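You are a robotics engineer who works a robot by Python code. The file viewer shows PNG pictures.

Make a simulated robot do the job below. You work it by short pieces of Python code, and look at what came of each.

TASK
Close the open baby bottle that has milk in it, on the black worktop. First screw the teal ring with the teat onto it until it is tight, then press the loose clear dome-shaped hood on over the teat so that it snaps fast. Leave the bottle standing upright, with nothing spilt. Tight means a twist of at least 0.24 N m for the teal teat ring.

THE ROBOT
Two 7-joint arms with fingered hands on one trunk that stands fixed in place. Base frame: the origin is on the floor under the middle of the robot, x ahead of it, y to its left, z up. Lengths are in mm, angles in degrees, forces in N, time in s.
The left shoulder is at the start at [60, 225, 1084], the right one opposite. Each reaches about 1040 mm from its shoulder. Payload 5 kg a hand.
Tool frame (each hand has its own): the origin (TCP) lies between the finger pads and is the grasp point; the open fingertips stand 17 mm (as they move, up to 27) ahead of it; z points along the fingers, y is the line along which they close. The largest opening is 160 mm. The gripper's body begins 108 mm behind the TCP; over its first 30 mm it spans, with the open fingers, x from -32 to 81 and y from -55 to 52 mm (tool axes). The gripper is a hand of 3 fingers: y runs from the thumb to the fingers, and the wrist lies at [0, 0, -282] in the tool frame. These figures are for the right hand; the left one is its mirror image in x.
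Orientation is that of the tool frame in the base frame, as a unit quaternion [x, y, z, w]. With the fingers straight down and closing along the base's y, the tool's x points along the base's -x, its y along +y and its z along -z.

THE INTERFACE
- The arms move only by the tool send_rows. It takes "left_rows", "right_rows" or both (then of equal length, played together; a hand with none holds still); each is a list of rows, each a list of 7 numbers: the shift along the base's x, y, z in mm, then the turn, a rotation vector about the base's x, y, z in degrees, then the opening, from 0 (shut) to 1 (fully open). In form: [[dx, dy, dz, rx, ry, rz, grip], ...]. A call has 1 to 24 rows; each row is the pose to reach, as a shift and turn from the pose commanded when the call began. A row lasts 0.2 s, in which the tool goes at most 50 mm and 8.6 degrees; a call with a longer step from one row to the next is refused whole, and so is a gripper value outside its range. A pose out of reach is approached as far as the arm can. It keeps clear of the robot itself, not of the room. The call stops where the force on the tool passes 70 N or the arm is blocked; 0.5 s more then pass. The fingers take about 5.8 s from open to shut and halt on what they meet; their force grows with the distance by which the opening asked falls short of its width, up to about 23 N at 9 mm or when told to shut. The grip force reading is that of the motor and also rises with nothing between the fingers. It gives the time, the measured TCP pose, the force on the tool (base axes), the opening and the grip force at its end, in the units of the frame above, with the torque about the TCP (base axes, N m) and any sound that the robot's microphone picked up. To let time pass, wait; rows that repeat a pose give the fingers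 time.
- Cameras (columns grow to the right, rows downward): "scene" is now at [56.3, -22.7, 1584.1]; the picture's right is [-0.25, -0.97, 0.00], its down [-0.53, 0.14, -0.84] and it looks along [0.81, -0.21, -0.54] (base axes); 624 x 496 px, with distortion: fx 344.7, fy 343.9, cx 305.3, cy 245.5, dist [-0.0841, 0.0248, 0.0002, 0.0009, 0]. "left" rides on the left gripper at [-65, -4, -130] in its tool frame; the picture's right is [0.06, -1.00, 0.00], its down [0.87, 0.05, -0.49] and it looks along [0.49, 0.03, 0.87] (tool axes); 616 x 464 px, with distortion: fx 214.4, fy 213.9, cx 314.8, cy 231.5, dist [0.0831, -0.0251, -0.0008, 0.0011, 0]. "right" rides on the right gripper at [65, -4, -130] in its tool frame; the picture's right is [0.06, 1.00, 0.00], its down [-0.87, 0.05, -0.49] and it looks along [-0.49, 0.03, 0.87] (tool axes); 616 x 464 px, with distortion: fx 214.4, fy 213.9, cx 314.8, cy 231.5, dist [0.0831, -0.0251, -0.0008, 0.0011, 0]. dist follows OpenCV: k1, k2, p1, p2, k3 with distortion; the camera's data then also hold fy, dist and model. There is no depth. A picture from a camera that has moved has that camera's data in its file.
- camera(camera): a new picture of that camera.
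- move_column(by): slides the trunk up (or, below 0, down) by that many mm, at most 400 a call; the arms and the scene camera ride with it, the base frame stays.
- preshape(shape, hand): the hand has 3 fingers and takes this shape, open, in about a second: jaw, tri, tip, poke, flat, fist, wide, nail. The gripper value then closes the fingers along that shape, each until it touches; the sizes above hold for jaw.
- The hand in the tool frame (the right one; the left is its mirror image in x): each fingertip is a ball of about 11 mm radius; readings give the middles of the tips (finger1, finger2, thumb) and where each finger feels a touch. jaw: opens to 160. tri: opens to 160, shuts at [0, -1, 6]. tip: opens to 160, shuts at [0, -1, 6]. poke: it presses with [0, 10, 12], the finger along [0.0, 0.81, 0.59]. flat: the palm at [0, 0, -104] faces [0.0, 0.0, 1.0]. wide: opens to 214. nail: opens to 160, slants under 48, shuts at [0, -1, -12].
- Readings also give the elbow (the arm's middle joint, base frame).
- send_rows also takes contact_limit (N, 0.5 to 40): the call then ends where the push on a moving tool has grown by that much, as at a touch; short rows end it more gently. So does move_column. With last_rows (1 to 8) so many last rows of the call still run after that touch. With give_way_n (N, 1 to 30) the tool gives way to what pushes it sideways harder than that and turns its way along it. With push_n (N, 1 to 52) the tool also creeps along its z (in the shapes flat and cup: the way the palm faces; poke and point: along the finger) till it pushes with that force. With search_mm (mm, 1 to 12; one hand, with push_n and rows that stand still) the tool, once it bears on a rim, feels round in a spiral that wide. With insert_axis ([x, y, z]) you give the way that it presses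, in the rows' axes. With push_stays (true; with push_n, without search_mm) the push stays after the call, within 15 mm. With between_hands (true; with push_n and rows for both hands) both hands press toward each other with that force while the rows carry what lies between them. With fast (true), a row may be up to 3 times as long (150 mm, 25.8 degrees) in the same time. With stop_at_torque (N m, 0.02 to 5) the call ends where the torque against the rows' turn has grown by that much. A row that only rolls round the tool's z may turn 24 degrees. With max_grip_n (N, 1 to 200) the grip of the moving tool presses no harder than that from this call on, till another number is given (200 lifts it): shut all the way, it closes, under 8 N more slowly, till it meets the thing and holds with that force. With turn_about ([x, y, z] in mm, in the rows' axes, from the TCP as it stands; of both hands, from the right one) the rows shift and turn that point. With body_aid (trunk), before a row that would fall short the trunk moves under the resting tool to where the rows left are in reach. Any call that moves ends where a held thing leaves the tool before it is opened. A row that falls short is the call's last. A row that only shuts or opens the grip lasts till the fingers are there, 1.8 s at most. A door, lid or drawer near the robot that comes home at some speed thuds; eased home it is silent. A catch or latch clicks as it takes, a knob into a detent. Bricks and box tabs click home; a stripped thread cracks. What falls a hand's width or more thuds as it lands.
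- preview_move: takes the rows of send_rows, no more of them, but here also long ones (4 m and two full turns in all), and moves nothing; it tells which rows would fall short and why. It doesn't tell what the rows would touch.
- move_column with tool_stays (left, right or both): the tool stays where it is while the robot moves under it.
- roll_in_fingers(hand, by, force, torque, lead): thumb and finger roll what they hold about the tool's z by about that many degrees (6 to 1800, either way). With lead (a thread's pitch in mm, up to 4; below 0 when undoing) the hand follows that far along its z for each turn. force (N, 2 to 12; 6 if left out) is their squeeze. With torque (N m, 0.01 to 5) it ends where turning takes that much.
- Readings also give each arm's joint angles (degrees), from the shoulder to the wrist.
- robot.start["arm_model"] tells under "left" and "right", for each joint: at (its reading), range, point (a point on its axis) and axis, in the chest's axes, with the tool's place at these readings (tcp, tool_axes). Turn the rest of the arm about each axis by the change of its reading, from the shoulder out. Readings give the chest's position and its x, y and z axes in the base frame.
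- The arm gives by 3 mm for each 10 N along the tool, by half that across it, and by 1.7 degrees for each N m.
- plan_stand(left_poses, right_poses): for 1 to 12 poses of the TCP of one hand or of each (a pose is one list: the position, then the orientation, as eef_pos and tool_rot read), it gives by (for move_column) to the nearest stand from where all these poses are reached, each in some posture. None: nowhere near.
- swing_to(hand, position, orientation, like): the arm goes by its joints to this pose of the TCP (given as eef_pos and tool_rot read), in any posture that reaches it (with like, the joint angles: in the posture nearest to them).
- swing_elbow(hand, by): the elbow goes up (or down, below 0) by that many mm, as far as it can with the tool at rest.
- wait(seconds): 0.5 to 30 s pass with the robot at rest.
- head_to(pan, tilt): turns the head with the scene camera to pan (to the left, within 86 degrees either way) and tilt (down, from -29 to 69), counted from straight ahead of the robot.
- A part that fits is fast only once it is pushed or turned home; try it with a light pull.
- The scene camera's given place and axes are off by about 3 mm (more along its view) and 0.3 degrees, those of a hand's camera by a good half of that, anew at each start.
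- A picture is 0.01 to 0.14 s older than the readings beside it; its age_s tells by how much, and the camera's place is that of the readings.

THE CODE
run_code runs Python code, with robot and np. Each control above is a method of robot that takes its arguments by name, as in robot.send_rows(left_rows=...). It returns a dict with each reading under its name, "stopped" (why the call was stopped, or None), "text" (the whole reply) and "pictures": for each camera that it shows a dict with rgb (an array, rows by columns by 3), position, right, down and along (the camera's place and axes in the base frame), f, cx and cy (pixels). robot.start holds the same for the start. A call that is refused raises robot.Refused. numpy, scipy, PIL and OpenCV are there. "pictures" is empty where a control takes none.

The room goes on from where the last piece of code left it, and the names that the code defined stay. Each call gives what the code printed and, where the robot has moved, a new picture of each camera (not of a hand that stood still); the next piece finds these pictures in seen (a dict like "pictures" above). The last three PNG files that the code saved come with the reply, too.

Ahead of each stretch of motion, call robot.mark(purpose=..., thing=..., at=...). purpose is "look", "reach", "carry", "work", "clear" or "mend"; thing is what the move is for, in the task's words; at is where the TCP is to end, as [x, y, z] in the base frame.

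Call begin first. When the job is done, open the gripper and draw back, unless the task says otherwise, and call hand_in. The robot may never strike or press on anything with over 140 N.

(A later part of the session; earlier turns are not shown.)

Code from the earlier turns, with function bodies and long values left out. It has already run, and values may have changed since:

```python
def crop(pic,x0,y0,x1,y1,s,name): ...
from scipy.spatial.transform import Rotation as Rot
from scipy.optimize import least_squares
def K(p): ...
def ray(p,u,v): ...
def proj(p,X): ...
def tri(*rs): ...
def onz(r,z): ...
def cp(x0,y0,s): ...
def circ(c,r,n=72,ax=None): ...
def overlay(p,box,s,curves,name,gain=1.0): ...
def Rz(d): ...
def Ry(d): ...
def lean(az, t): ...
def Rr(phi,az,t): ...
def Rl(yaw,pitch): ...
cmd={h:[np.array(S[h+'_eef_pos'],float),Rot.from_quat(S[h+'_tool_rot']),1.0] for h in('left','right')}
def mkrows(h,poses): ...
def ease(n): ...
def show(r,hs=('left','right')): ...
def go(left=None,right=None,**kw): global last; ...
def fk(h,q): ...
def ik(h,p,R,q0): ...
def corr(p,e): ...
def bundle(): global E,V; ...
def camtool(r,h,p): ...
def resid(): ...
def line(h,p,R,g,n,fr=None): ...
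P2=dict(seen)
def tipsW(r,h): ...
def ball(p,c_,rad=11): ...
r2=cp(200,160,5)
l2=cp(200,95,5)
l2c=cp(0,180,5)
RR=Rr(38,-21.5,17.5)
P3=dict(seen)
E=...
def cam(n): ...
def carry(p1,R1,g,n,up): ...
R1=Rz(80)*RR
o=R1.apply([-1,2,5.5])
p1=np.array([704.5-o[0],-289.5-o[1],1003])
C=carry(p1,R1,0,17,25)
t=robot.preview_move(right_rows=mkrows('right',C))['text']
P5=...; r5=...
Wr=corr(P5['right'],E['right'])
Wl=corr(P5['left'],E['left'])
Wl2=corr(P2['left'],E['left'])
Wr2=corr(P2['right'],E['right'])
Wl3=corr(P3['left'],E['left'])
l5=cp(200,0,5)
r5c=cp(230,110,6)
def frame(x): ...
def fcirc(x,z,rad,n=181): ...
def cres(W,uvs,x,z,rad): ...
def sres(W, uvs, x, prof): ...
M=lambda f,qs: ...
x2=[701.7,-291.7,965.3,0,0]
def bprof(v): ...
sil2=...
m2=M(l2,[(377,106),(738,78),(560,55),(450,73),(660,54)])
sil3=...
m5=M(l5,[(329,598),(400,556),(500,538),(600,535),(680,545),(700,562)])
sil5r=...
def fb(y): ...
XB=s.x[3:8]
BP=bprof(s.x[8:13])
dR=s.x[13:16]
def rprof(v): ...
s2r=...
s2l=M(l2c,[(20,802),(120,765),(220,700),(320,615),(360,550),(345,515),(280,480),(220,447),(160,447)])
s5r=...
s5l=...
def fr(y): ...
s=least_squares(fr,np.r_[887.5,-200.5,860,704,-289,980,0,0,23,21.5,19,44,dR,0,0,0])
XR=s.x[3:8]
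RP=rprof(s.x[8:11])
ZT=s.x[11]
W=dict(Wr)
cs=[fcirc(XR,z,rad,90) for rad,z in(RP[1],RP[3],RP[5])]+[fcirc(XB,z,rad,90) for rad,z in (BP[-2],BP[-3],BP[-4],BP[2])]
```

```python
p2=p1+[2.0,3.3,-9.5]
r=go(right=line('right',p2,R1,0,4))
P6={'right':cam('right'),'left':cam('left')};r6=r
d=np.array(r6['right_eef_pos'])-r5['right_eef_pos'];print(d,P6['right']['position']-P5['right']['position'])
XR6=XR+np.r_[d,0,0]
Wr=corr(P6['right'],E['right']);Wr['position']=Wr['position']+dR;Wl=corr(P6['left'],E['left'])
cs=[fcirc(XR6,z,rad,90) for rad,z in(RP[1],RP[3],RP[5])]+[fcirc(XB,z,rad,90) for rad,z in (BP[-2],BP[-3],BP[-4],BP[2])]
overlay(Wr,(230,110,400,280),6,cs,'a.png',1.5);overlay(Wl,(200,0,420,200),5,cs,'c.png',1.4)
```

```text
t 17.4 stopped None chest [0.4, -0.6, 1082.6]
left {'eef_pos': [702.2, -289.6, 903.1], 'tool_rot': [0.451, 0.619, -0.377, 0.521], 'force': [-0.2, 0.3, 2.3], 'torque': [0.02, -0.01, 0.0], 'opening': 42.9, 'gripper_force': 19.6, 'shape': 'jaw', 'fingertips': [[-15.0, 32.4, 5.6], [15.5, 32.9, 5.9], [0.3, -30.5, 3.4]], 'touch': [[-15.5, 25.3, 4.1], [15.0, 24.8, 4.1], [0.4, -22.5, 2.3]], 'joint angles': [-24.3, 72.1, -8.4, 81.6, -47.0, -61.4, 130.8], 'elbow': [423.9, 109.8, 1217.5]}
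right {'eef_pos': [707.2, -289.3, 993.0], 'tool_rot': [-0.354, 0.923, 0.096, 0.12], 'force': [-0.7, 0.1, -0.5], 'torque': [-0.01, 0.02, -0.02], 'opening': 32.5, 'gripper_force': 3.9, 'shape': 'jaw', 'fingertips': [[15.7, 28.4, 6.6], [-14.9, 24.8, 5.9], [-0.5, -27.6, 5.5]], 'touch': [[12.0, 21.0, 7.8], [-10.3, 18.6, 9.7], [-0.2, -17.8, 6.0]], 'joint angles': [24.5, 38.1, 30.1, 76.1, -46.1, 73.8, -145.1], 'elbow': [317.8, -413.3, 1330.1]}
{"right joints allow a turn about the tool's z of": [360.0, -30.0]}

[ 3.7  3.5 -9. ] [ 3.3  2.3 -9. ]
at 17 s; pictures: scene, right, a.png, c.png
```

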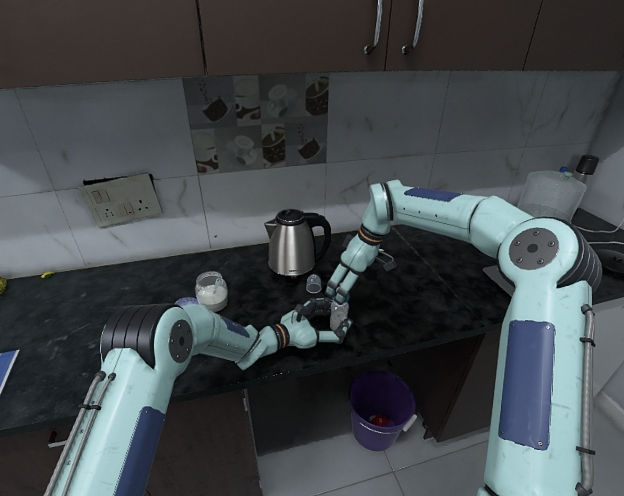

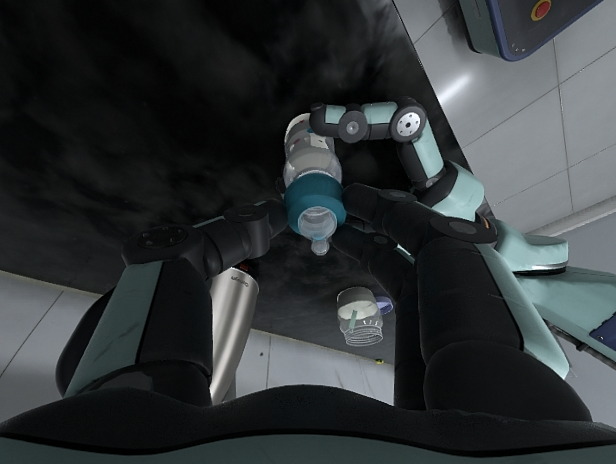

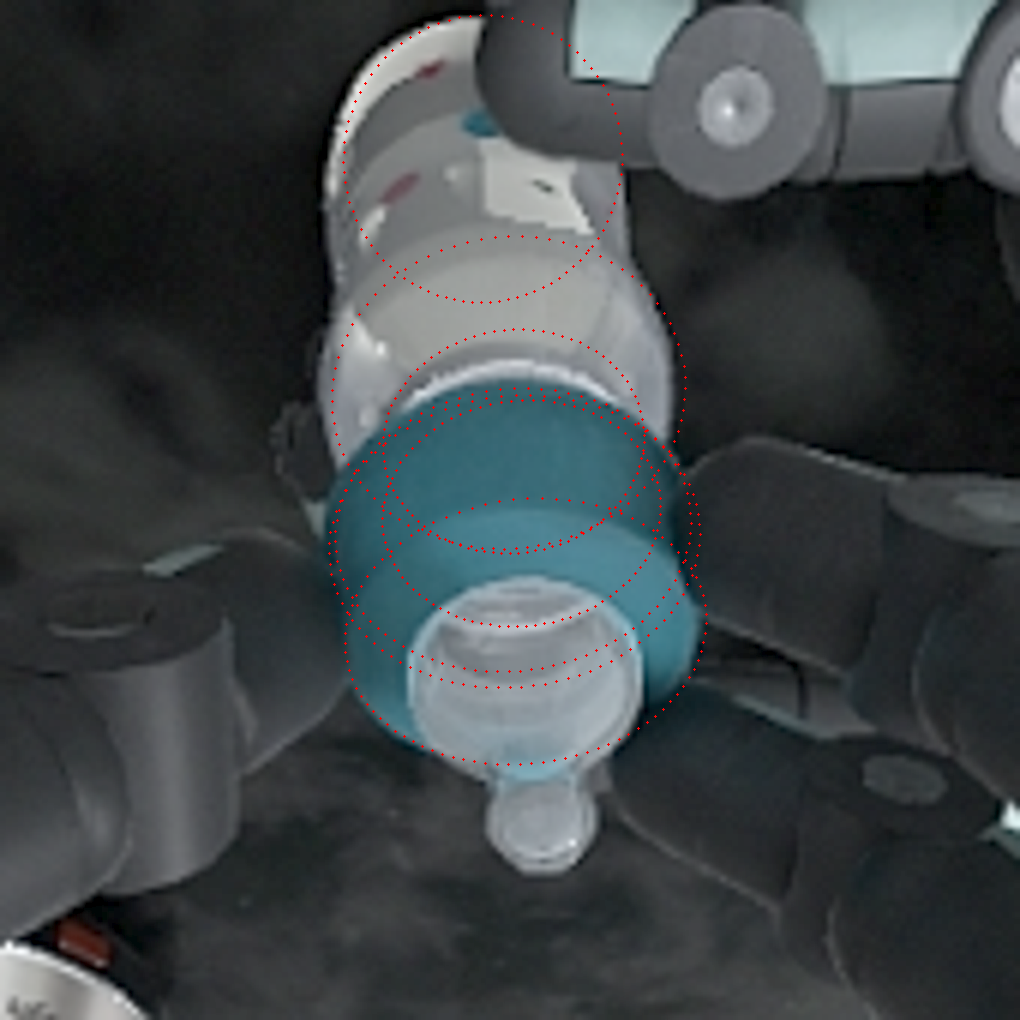

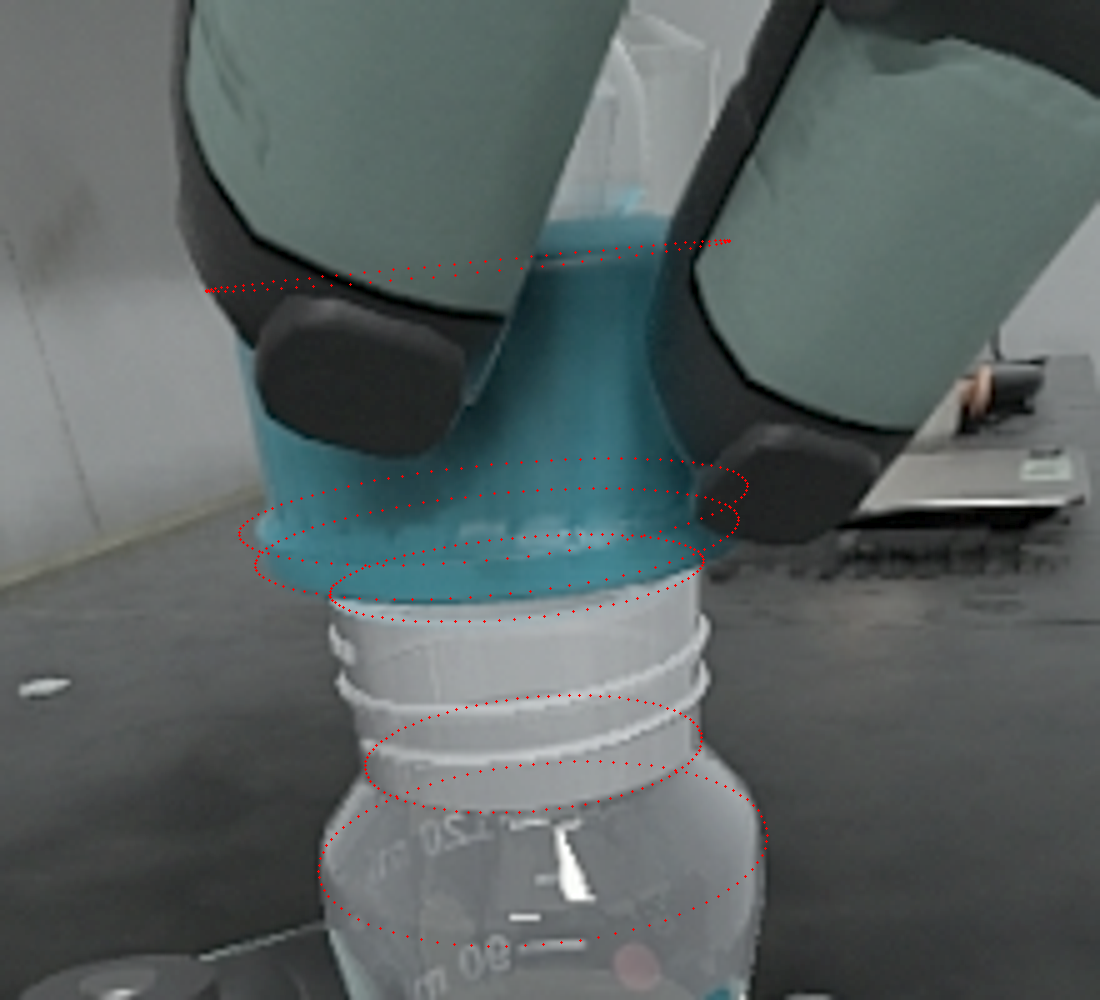

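```python
r=go(right=[(p2+[-.2,0,-1.5*i],R1,0) for i in range(1,12)],contact_limit=2)
def look2(extra=[]):
    Pn={'right':cam('right'),'left':cam('left')}
    Wr=corr(Pn['right'],E['right']);Wl=corr(Pn['left'],E['left'])
    overlay(Wr,(230,110,400,280),6,[],'a.png',1.5);overlay(Wl,(200,0,420,200),5,extra,'c.png',1.4);return Pn
P7=look2();r7=r
```

```text
t 18.9 stopped stopped in row 5 (right hand): the force on the tool changed by as much as was asked; the commanded pose now lies on the row's line, as far along as the tool got chest [0.3, -0.5, 1082.6]
left {'eef_pos': [702.2, -289.5, 903.1], 'tool_rot': [0.451, 0.619, -0.377, 0.521], 'force': [-0.2, -1.0, 0.4], 'torque': [0.0, -0.02, -0.03], 'opening': 42.9, 'gripper_force': 19.4, 'shape': 'jaw', 'fingertips': [[-15.0, 32.4, 5.6], [15.5, 32.9, 5.9], [0.3, -30.5, 3.4]], 'touch': [[-14.8, 24.3, 3.4], [15.4, 25.1, 4.1], [0.5, -22.4, 1.5]], 'joint angles': [-24.3, 72.2, -8.4, 81.6, -47.0, -61.4, 130.8], 'elbow': [423.9, 109.8, 1217.5]}
right {'eef_pos': [706.1, -290.7, 989.9], 'tool_rot': [-0.354, 0.922, 0.097, 0.12], 'force': [-0.4, 0.4, 1.4], 'torque': [0.03, 0.03, 0.02], 'opening': 32.5, 'gripper_force': 5.4, 'shape': 'jaw', 'fingertips': [[15.7, 28.4, 6.6], [-14.9, 24.8, 5.9], [-0.5, -27.6, 5.5]], 'touch': [[11.8, 20.7, 6.5], [-10.4, 19.1, 8.8], [-0.4, -18.3, 6.2]], 'joint angles': [24.7, 38.3, 30.1, 76.2, -46.0, 73.5, -145.1], 'elbow': [319.7, -417.2, 1324.7]}
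{"right joints allow a turn about the tool's z of": [360.0, -30.0], 'stopped in row 5 (right hand)': "the force on the tool changed by as much as was asked; the commanded pose now lies on the row's line, as far along as the tool got"}
at 19 s; pictures: scene, right, a.png, c.png
```

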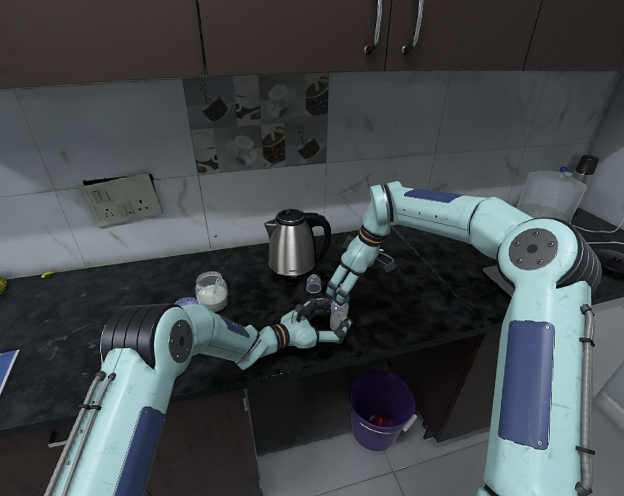

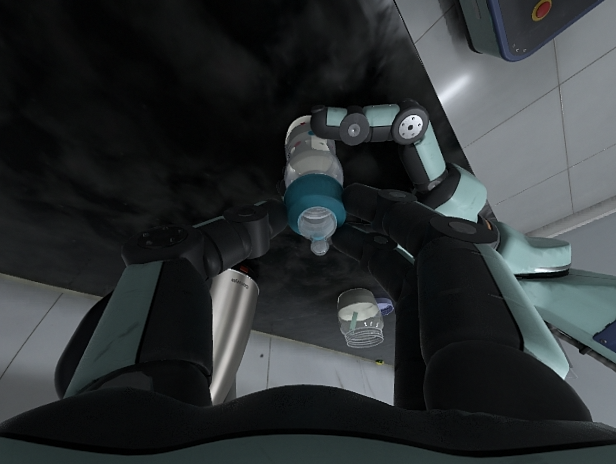

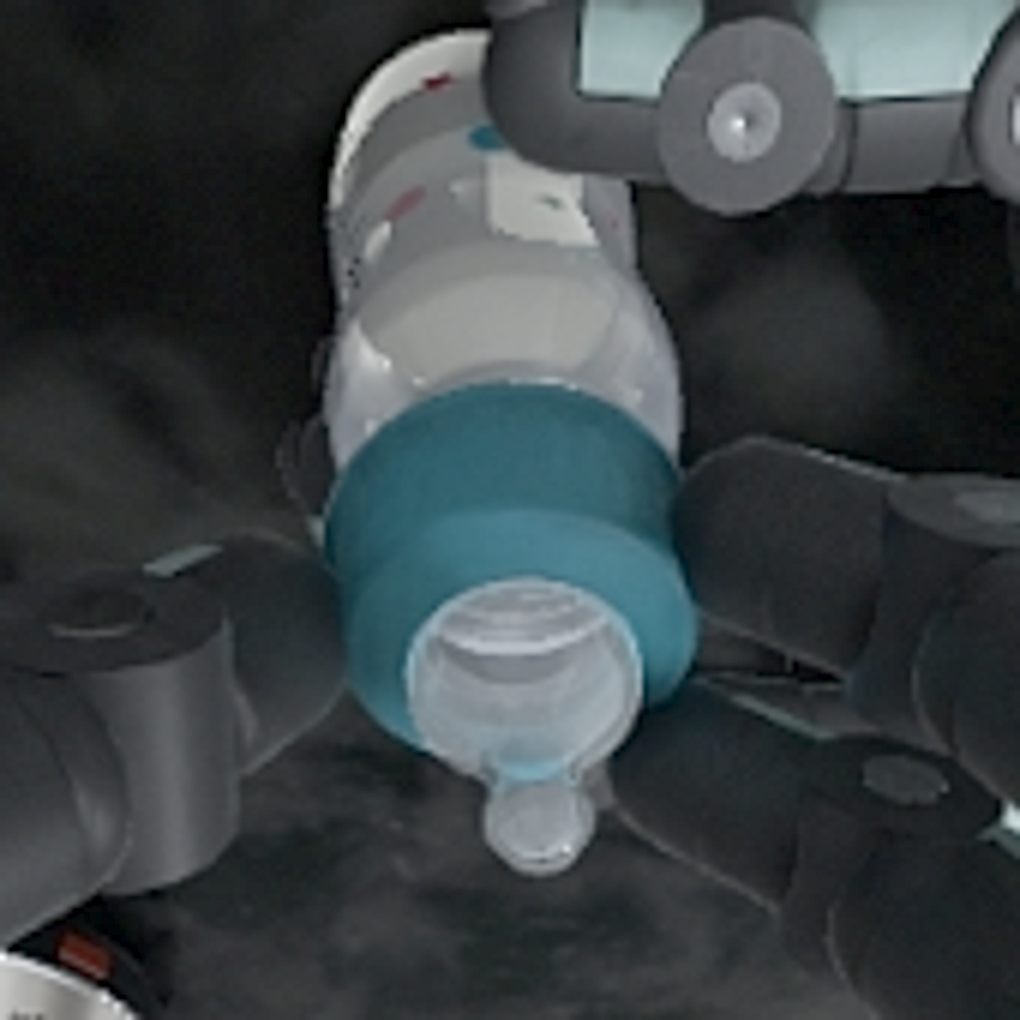

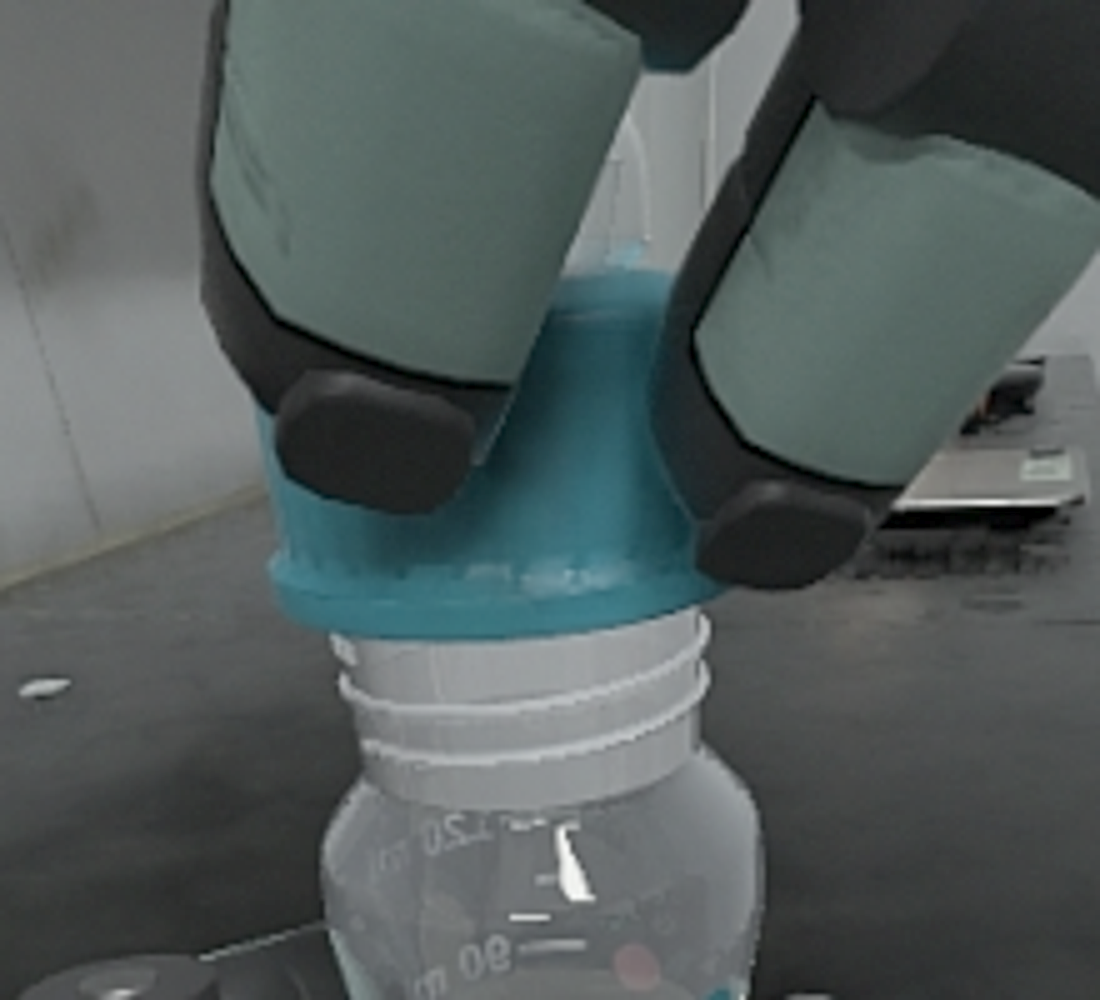

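```python
Wr=corr(P7['right'],E['right']);Wl=corr(P7['left'],E['left'])
sil7r=M(r5c,[(324,405),(330,455),(331,345),(680,410),(674,355),(655,305),(636,230),(329,210),(340,140),(378,72),(440,35)])
s7r=M(r5c,[(324,535),(350,464),(420,402),(510,382),(600,402),(660,447),(343,630),(360,700),(400,738),(698,620),(685,675)])
s7l=M(l5,[(256,420),(265,480),(276,540),(272,580),(290,617),(360,636),(460,640),(560,635),(650,619),(700,604),(727,588),(620,268)])
def f7(y):
    W=dict(Wr);W['position']=Wr['position']+y[5:8];xb=y[:5]
    tip=frame(xb)[0]+frame(xb)[1].apply([0,0,ZT])
    return np.r_[np.array(sres(W,sil7r,XB,BP))/.4,np.array(sres(W,s7r,xb,RP))/.35,np.array(sres(Wl,s7l,xb,RP))/.25,(proj(W,tip)[0]-r5c(539,820))/.4,y[5:8]/2]
s=least_squares(f7,np.r_[703.5,-288,965,0,0,dR]);print(s.x,np.sqrt(np.mean(s.fun**2)),XB);print(s.fun)
XR7=s.x[:5];W=dict(Wr);W['position']=Wr['position']+s.x[5:8]
cs=[fcirc(XR7,z,rad,90) for rad,z in(RP[1],RP[3],RP[5])]+[fcirc(XB,z,rad,90) for rad,z in (BP[-2],BP[-4],BP[2])]
overlay(W,(270,130,370,265),8,cs,'a.png',1.5);overlay(Wl,(230,40,380,180),7,cs,'c.png',1.6)
for x in (r5,r6,r7): print(fk('right',x['right_joint angles'])[0][-1],x['right_eef_pos'])
```

```text
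[ 703.91 -288.41  965.38   -0.75    0.31   -0.67   -0.74   -0.17] 0.8810487514380563 [ 703.51 -287.55  965.62    0.44    0.55]
[-0.25 -0.6   0.1  -0.16  0.76  0.78  0.66  1.95 -0.02 -0.38 -0.44 -0.77 -0.52  1.13  0.72 -0.62 -1.21 -1.75 -0.61  0.22 -0.84  0.18 -0.77  0.79
  1.75 -1.89 -0.17 -0.63 -0.61  0.28  0.84  1.26  0.46  1.36  1.4  -0.13 -0.33 -0.37 -0.09]
[ 703.75 -293.44 1000.32] [703.5, -292.8, 1002.0]
[ 706.14 -290.18  991.24] [707.2, -289.3, 993.0]
[ 706.18 -290.93  988.13] [706.1, -290.7, 989.9]
at 19 s; pictures: a.png, c.png
```

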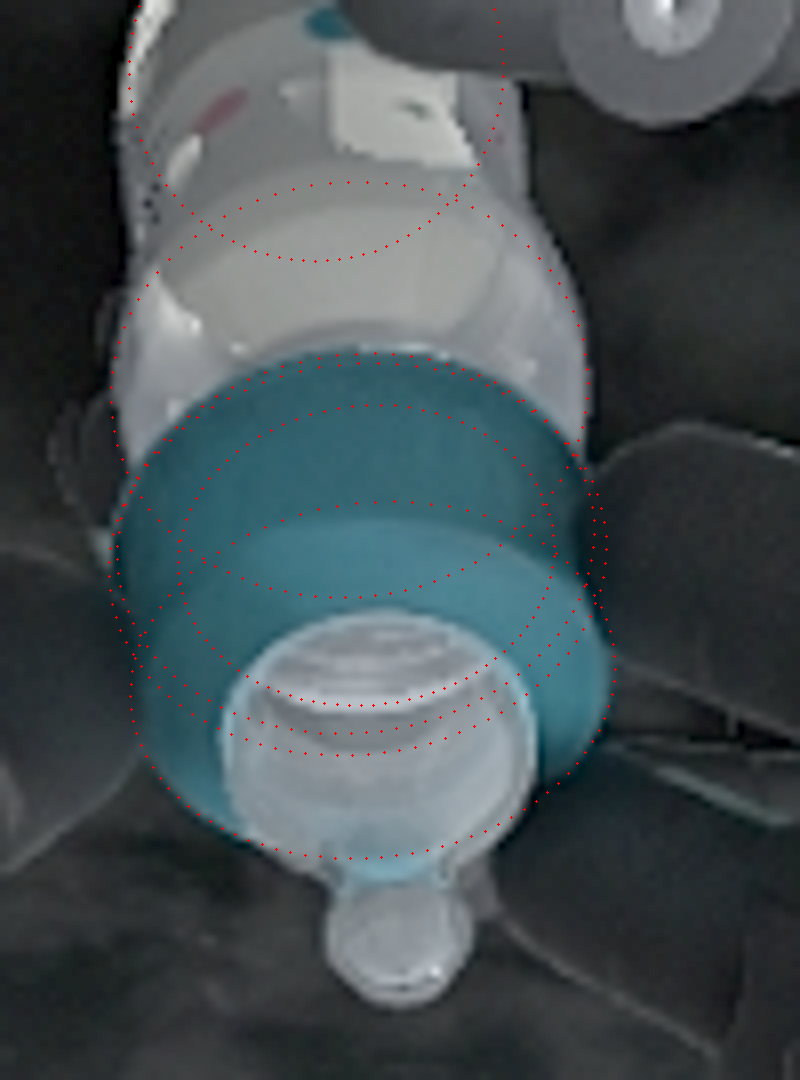

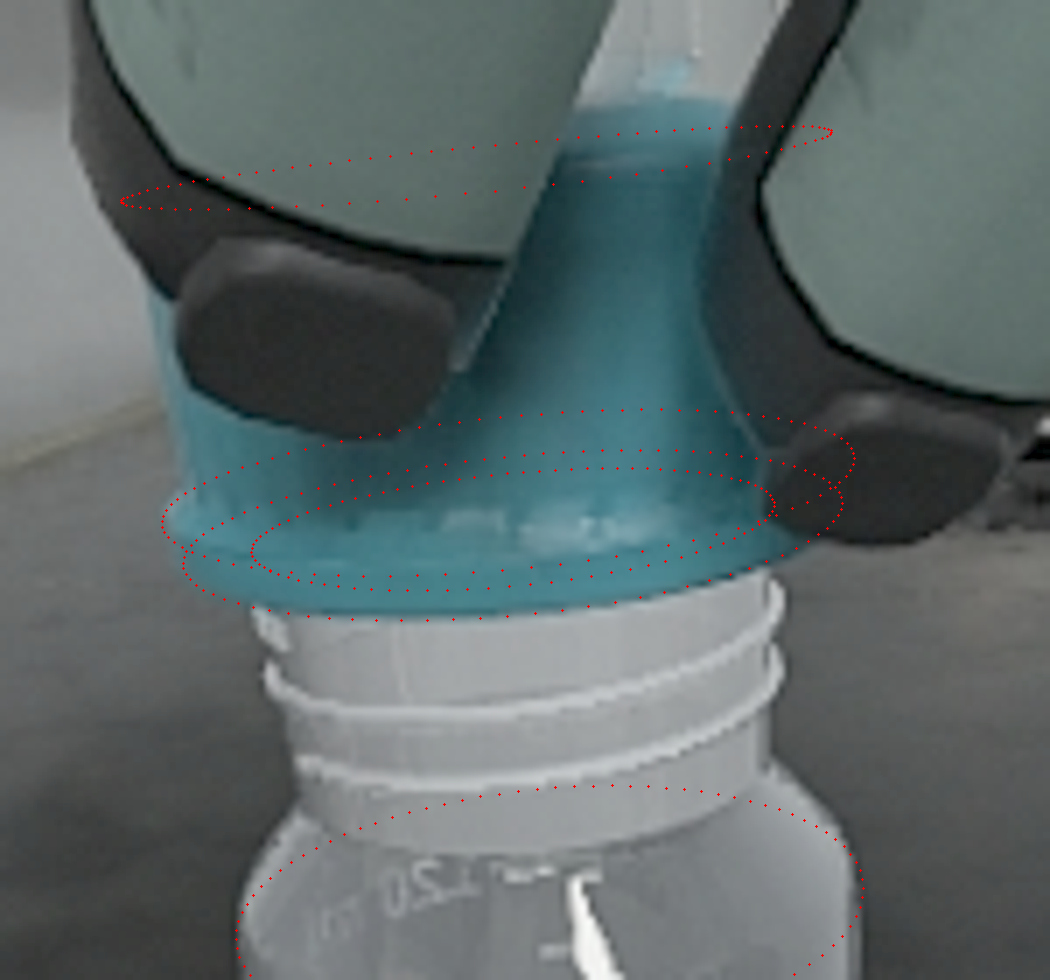

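```python
cmd['right']=[np.array([p2[0]-.2,p2[1],990.2]),R1,0]
p3=cmd['right'][0]+[-.3,1.4,0]
r=go(right=[(p3+[0,0,.3],R1,0)]+[(p3+[0,0,-1.0*i],R1,0) for i in range(0,14)],contact_limit=2)
P8=look2();r8=r;print(fk('right',r['right_joint angles'])[0][-1])
```

```text
t 22.4 stopped stopped in row 15 (right hand): the force on the tool changed by as much as was asked; the commanded pose now lies on the row's line, as far along as the tool got chest [0.3, -0.5, 1082.6]
left {'eef_pos': [702.1, -289.5, 903.1], 'tool_rot': [0.452, 0.618, -0.378, 0.521], 'force': [0.0, -0.2, 0.2], 'torque': [0.02, -0.01, -0.02], 'opening': 42.8, 'gripper_force': 19.6, 'shape': 'jaw', 'fingertips': [[-15.0, 32.4, 5.6], [15.5, 32.9, 5.9], [0.3, -30.5, 3.4]], 'touch': [[-14.6, 25.6, 4.1], [14.1, 24.9, 3.7], [0.2, -21.7, 2.0]], 'joint angles': [-24.3, 72.1, -8.4, 81.7, -47.0, -61.4, 130.8], 'elbow': [423.9, 109.8, 1217.5]}
right {'eef_pos': [705.6, -289.3, 977.9], 'tool_rot': [-0.354, 0.922, 0.096, 0.12], 'force': [0.2, -0.4, 0.7], 'torque': [0.04, 0.0, -0.01], 'opening': 32.4, 'gripper_force': 3.8, 'shape': 'jaw', 'fingertips': [[15.7, 28.4, 6.6], [-14.9, 24.8, 5.9], [0.2, -28.0, 5.0]], 'touch': [[11.3, 19.2, 7.3], [-10.1, 17.5, 8.4], [-0.1, -18.8, 5.5]], 'joint angles': [24.9, 38.7, 29.9, 77.3, -45.8, 71.7, -144.2], 'elbow': [319.4, -418.9, 1325.0]}
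{"right joints allow a turn about the tool's z of": [360.0, -30.0], 'stopped in row 15 (right hand)': "the force on the tool changed by as much as was asked; the commanded pose now lies on the row's line, as far along as the tool got"}

[ 705.68 -289.31  977.39]
at 22 s; pictures: scene, right, a.png, c.png
```

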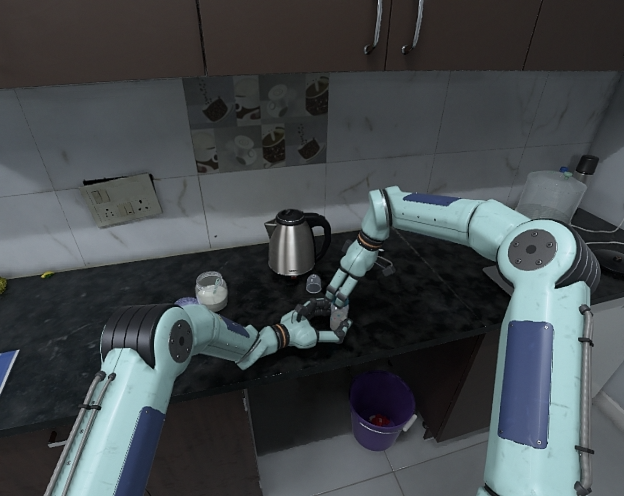

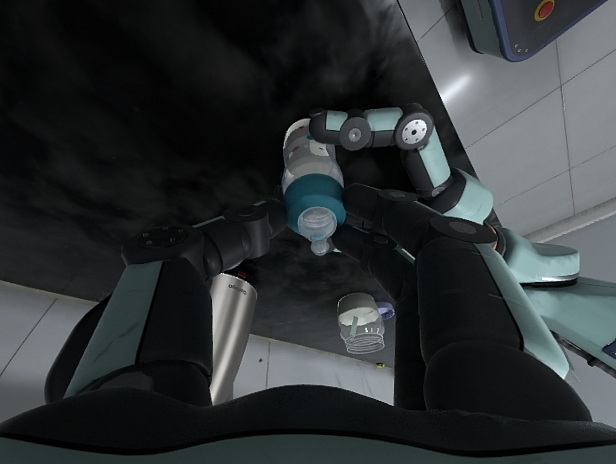

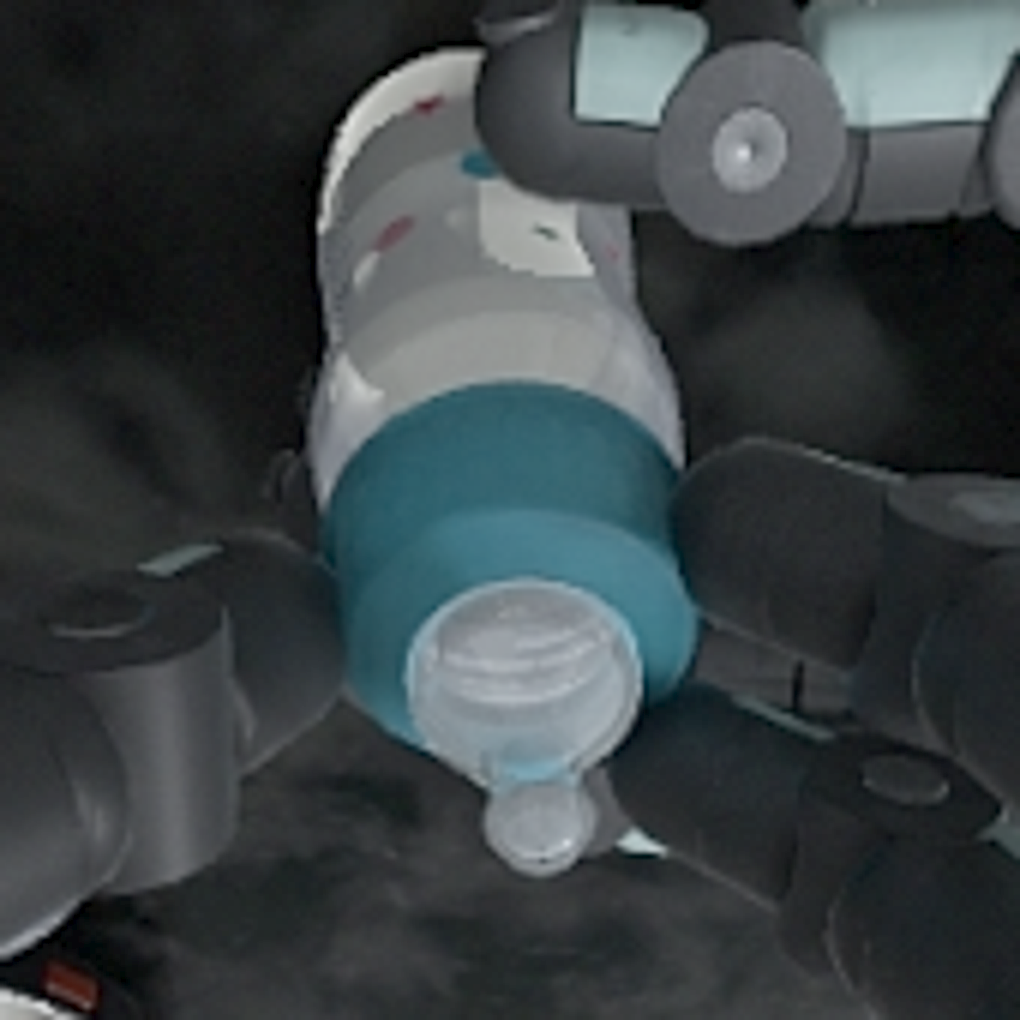

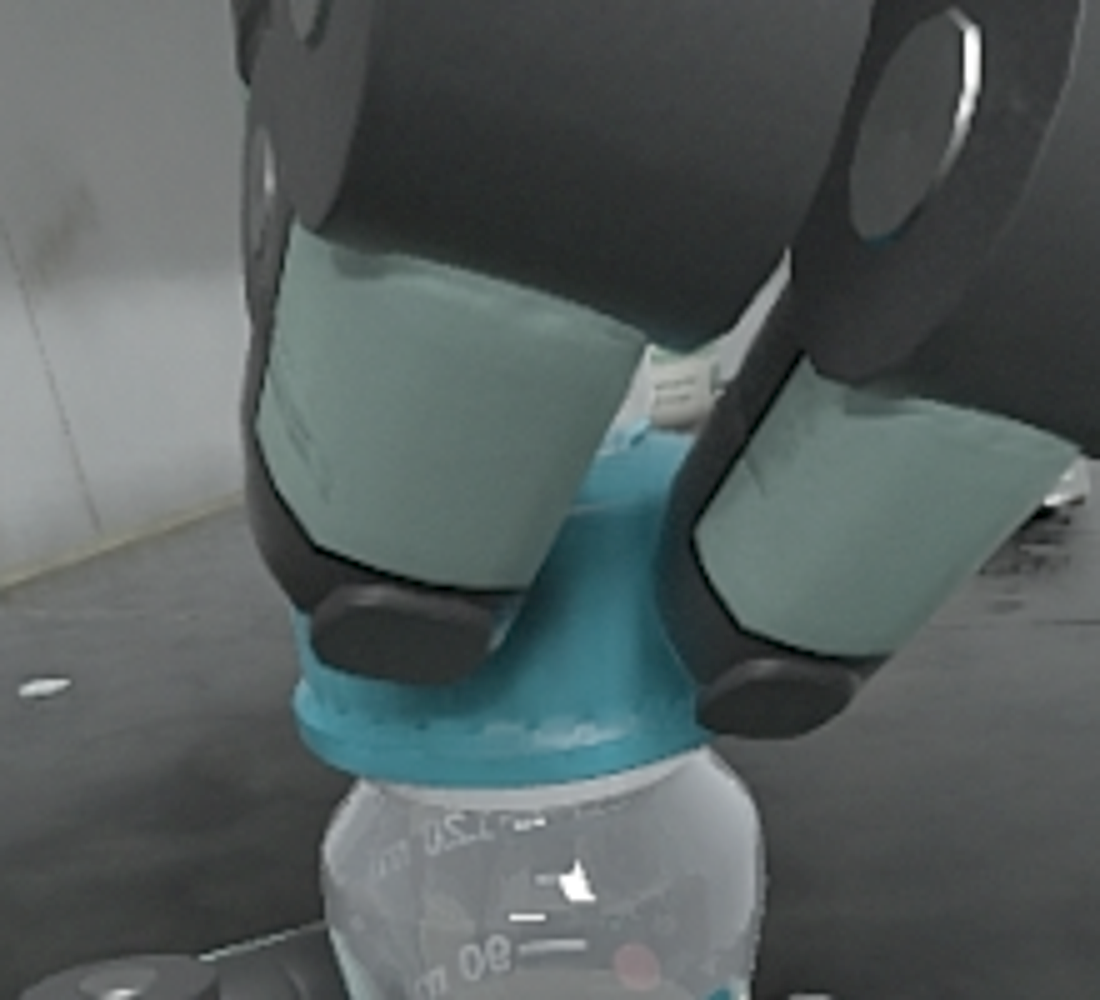

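```python
def centre(r,h='right'):
    T=np.array(r[h+'_eef_pos'])+Rot.from_quat(r[h+'_tool_rot']).apply(r[h+'_touch']);A=np.c_[2*T[:,:2],np.ones(3)];x=np.linalg.solve(A,(T[:,:2]**2).sum(1));return x[:2],np.sqrt(x[2]+x[:2]@x[:2]),T[:,2]
print(centre(r7),centre(r8))
AX=np.array([704.0,-286.9])
def up(phi,z,oy=2.3):
    R=Rr(phi,0,0);o=R.apply([0,oy,0]);return np.array([AX[0]-o[0],AX[1]-o[1],z]),R
cmd['right']=[np.array([p3[0],p3[1],978.0]),R1,0]
pg,Rg=up(-55,971.)
rows=[(cmd['right'][0],R1,.3)]+line('right',pg,Rg,.31,6)
t=robot.preview_move(right_rows=mkrows('right',rows))['text'];print(t)
if t.startswith('every'):
    robot.mark(purpose='reach',thing='teal ring with the teat',at=pg.tolist())
    r=go(right=rows);P9=look2();r9=r
```

```text
(array([ 704.05, -288.54]), np.float64(20.76760214170599), array([982.23, 986.33, 982.39])) (array([ 704.29, -288.  ]), np.float64(20.15604151774007), array([969.44, 974.43, 970.96]))
every row is in reach
right fingertips at the last pose, as now bent (base frame): [[674.0, -285.0, 965.0], [693.0, -262.0, 965.0], [728.0, -305.0, 966.0]]
t 25.3 stopped None chest [0.3, -0.6, 1082.6]
left {'eef_pos': [702.2, -289.5, 903.1], 'tool_rot': [0.451, 0.619, -0.377, 0.521], 'force': [-0.7, 1.2, 0.8], 'torque': [-0.01, -0.04, 0.04], 'opening': 42.8, 'gripper_force': 20.0, 'shape': 'jaw', 'fingertips': [[-15.0, 32.4, 5.6], [15.3, 31.8, 6.5], [-0.4, -31.8, 4.3]], 'touch': [[-15.1, 24.3, 4.1], [15.7, 25.2, 3.6], [0.3, -21.5, 2.7]], 'joint angles': [-24.3, 72.1, -8.4, 81.6, -47.0, -61.4, 130.8], 'elbow': [423.9, 109.8, 1217.5]}
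right {'eef_pos': [704.6, -289.3, 970.8], 'tool_rot': [-0.461, 0.887, 0.001, -0.001], 'force': [-0.7, 0.4, 0.7], 'torque': [-0.01, -0.01, -0.01], 'opening': 48.7, 'gripper_force': 0.1, 'shape': 'jaw', 'fingertips': [[15.0, 35.1, 7.4], [-14.5, 35.0, 5.8], [-0.3, -36.7, 5.0]], 'joint angles': [11.5, 44.1, 21.0, 67.8, -62.1, 89.3, -156.0], 'elbow': [360.2, -357.1, 1313.6]}
{"right joints allow a turn about the tool's z of": [360.0, -20.0]}
at 25 s; pictures: scene, right, a.png, c.png
```

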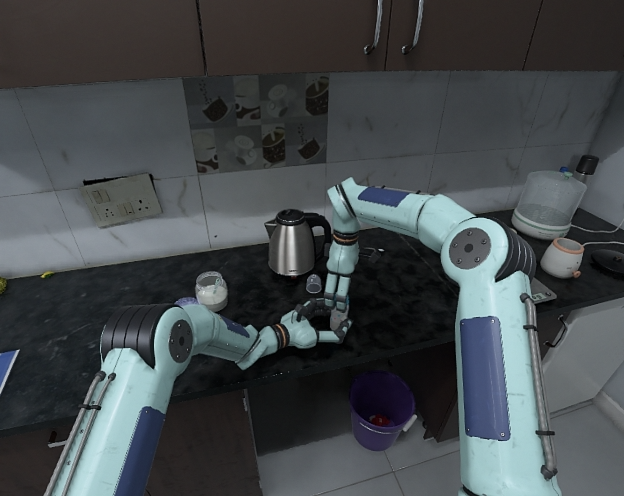

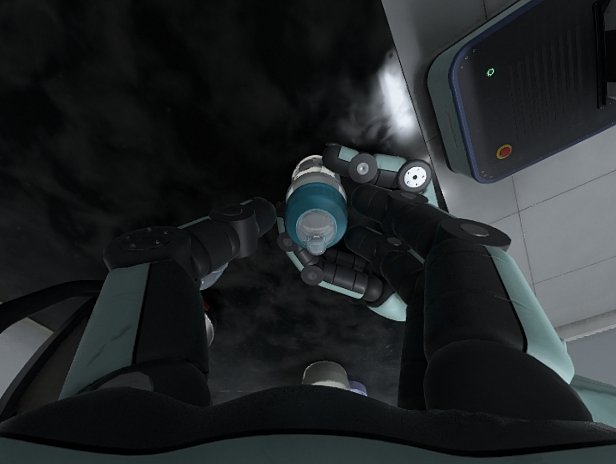

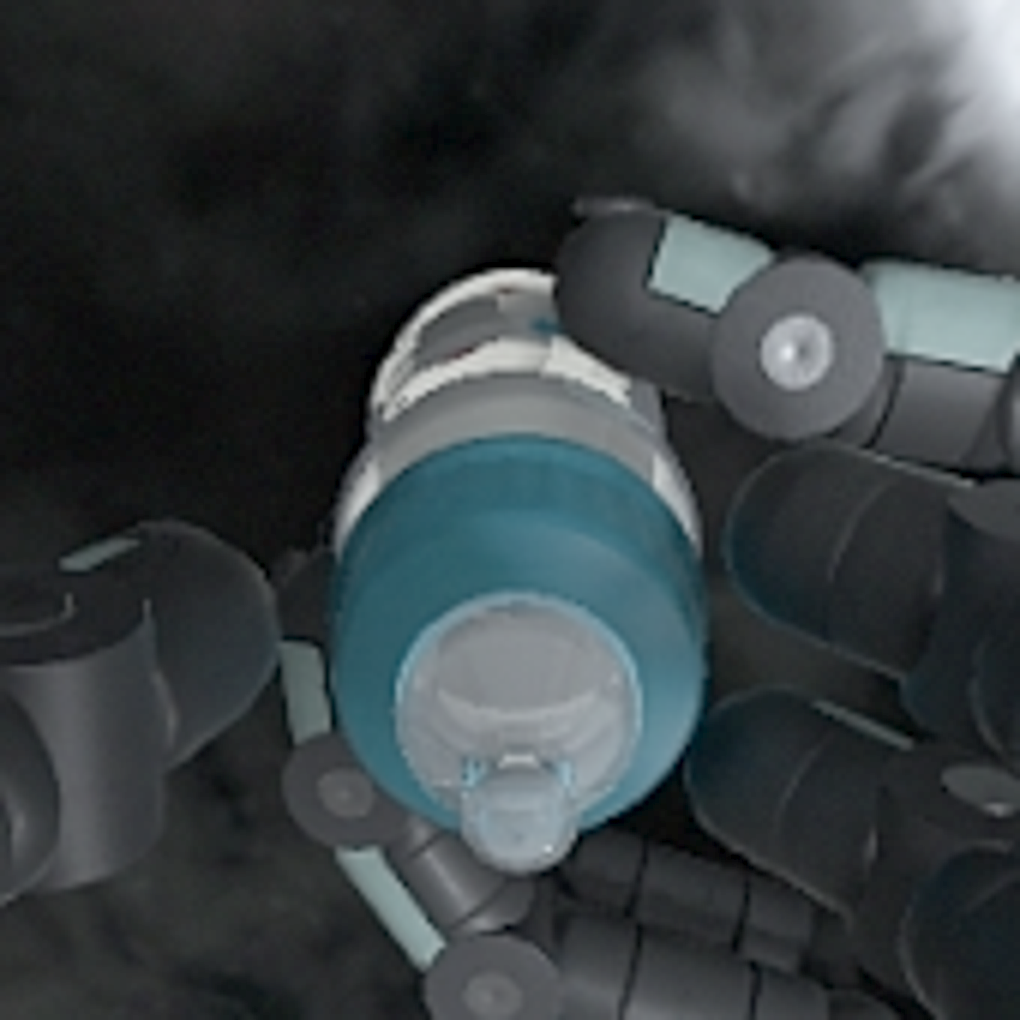

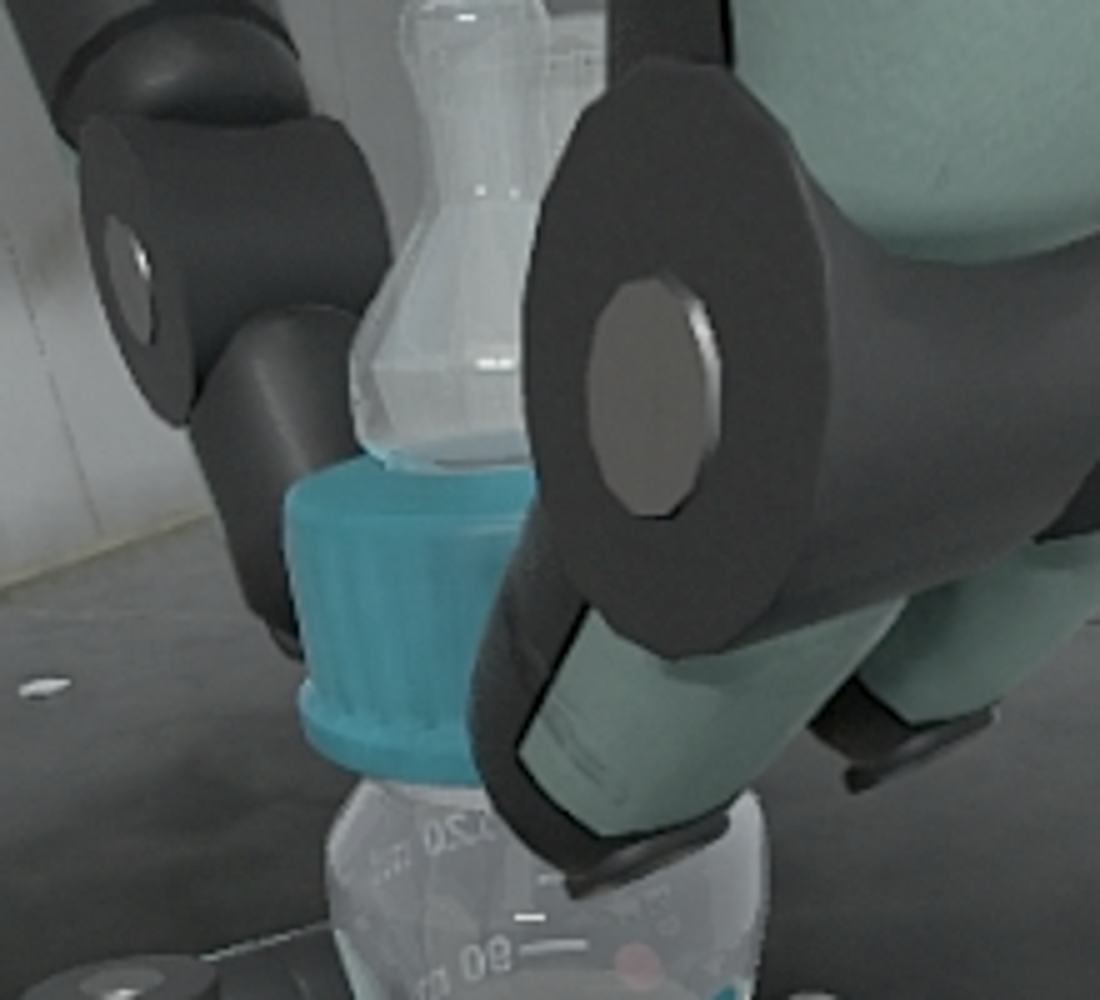

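```python
AX=np.array([703.6,-287.7])
pg,Rg=up(-55,970.5)
r=go(right=[(pg,Rg,0)]*3,max_grip_n=14)
print(centre(r),centre(r)[0]-np.array(r['right_eef_pos'][:2]))
P10=look2();r10=r
```

```text
t 26.4 stopped None chest [0.4, -0.5, 1082.6]
left {'eef_pos': [702.4, -289.6, 903.2], 'tool_rot': [0.451, 0.619, -0.378, 0.521], 'force': [0.9, 0.9, 0.9], 'mean force': [0.92, -0.66, 0.11], 'torque': [0.0, 0.0, -0.03], 'opening': 42.8, 'gripper_force': 20.0, 'shape': 'jaw', 'fingertips': [[-15.0, 32.4, 5.6], [15.3, 31.8, 6.5], [-0.4, -31.8, 4.3]], 'touch': [[-15.4, 24.0, 4.7], [16.0, 25.1, 3.5], [-0.1, -21.9, 1.2]], 'joint angles': [-24.3, 72.2, -8.4, 81.6, -47.1, -61.4, 130.9], 'elbow': [423.9, 109.8, 1217.5]}
right {'eef_pos': [705.0, -290.1, 970.5], 'tool_rot': [-0.461, 0.887, 0.001, -0.002], 'force': [-1.2, 0.3, -0.4], 'mean force': [-0.5, 0.43, 0.31], 'torque': [0.03, 0.08, 0.01], 'opening': 35.2, 'gripper_force': 14.1, 'shape': 'jaw', 'fingertips': [[14.6, 28.2, 6.2], [-15.0, 29.0, 5.9], [0.8, -28.5, 4.9]], 'touch': [[9.7, 22.8, 10.4], [-12.2, 22.2, 9.6], [0.0, -18.8, 6.4]], 'joint angles': [11.6, 44.2, 21.0, 67.9, -62.1, 89.2, -156.0], 'elbow': [361.0, -360.7, 1314.7]}
{"right joints allow a turn about the tool's z of": [360.0, -20.0]}

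(array([ 702.67, -287.62]), np.float64(22.117619102819724), array([960.21, 960.95, 964.03])) [-2.33  2.48]
at 26 s; pictures: scene, right, a.png, c.png
```

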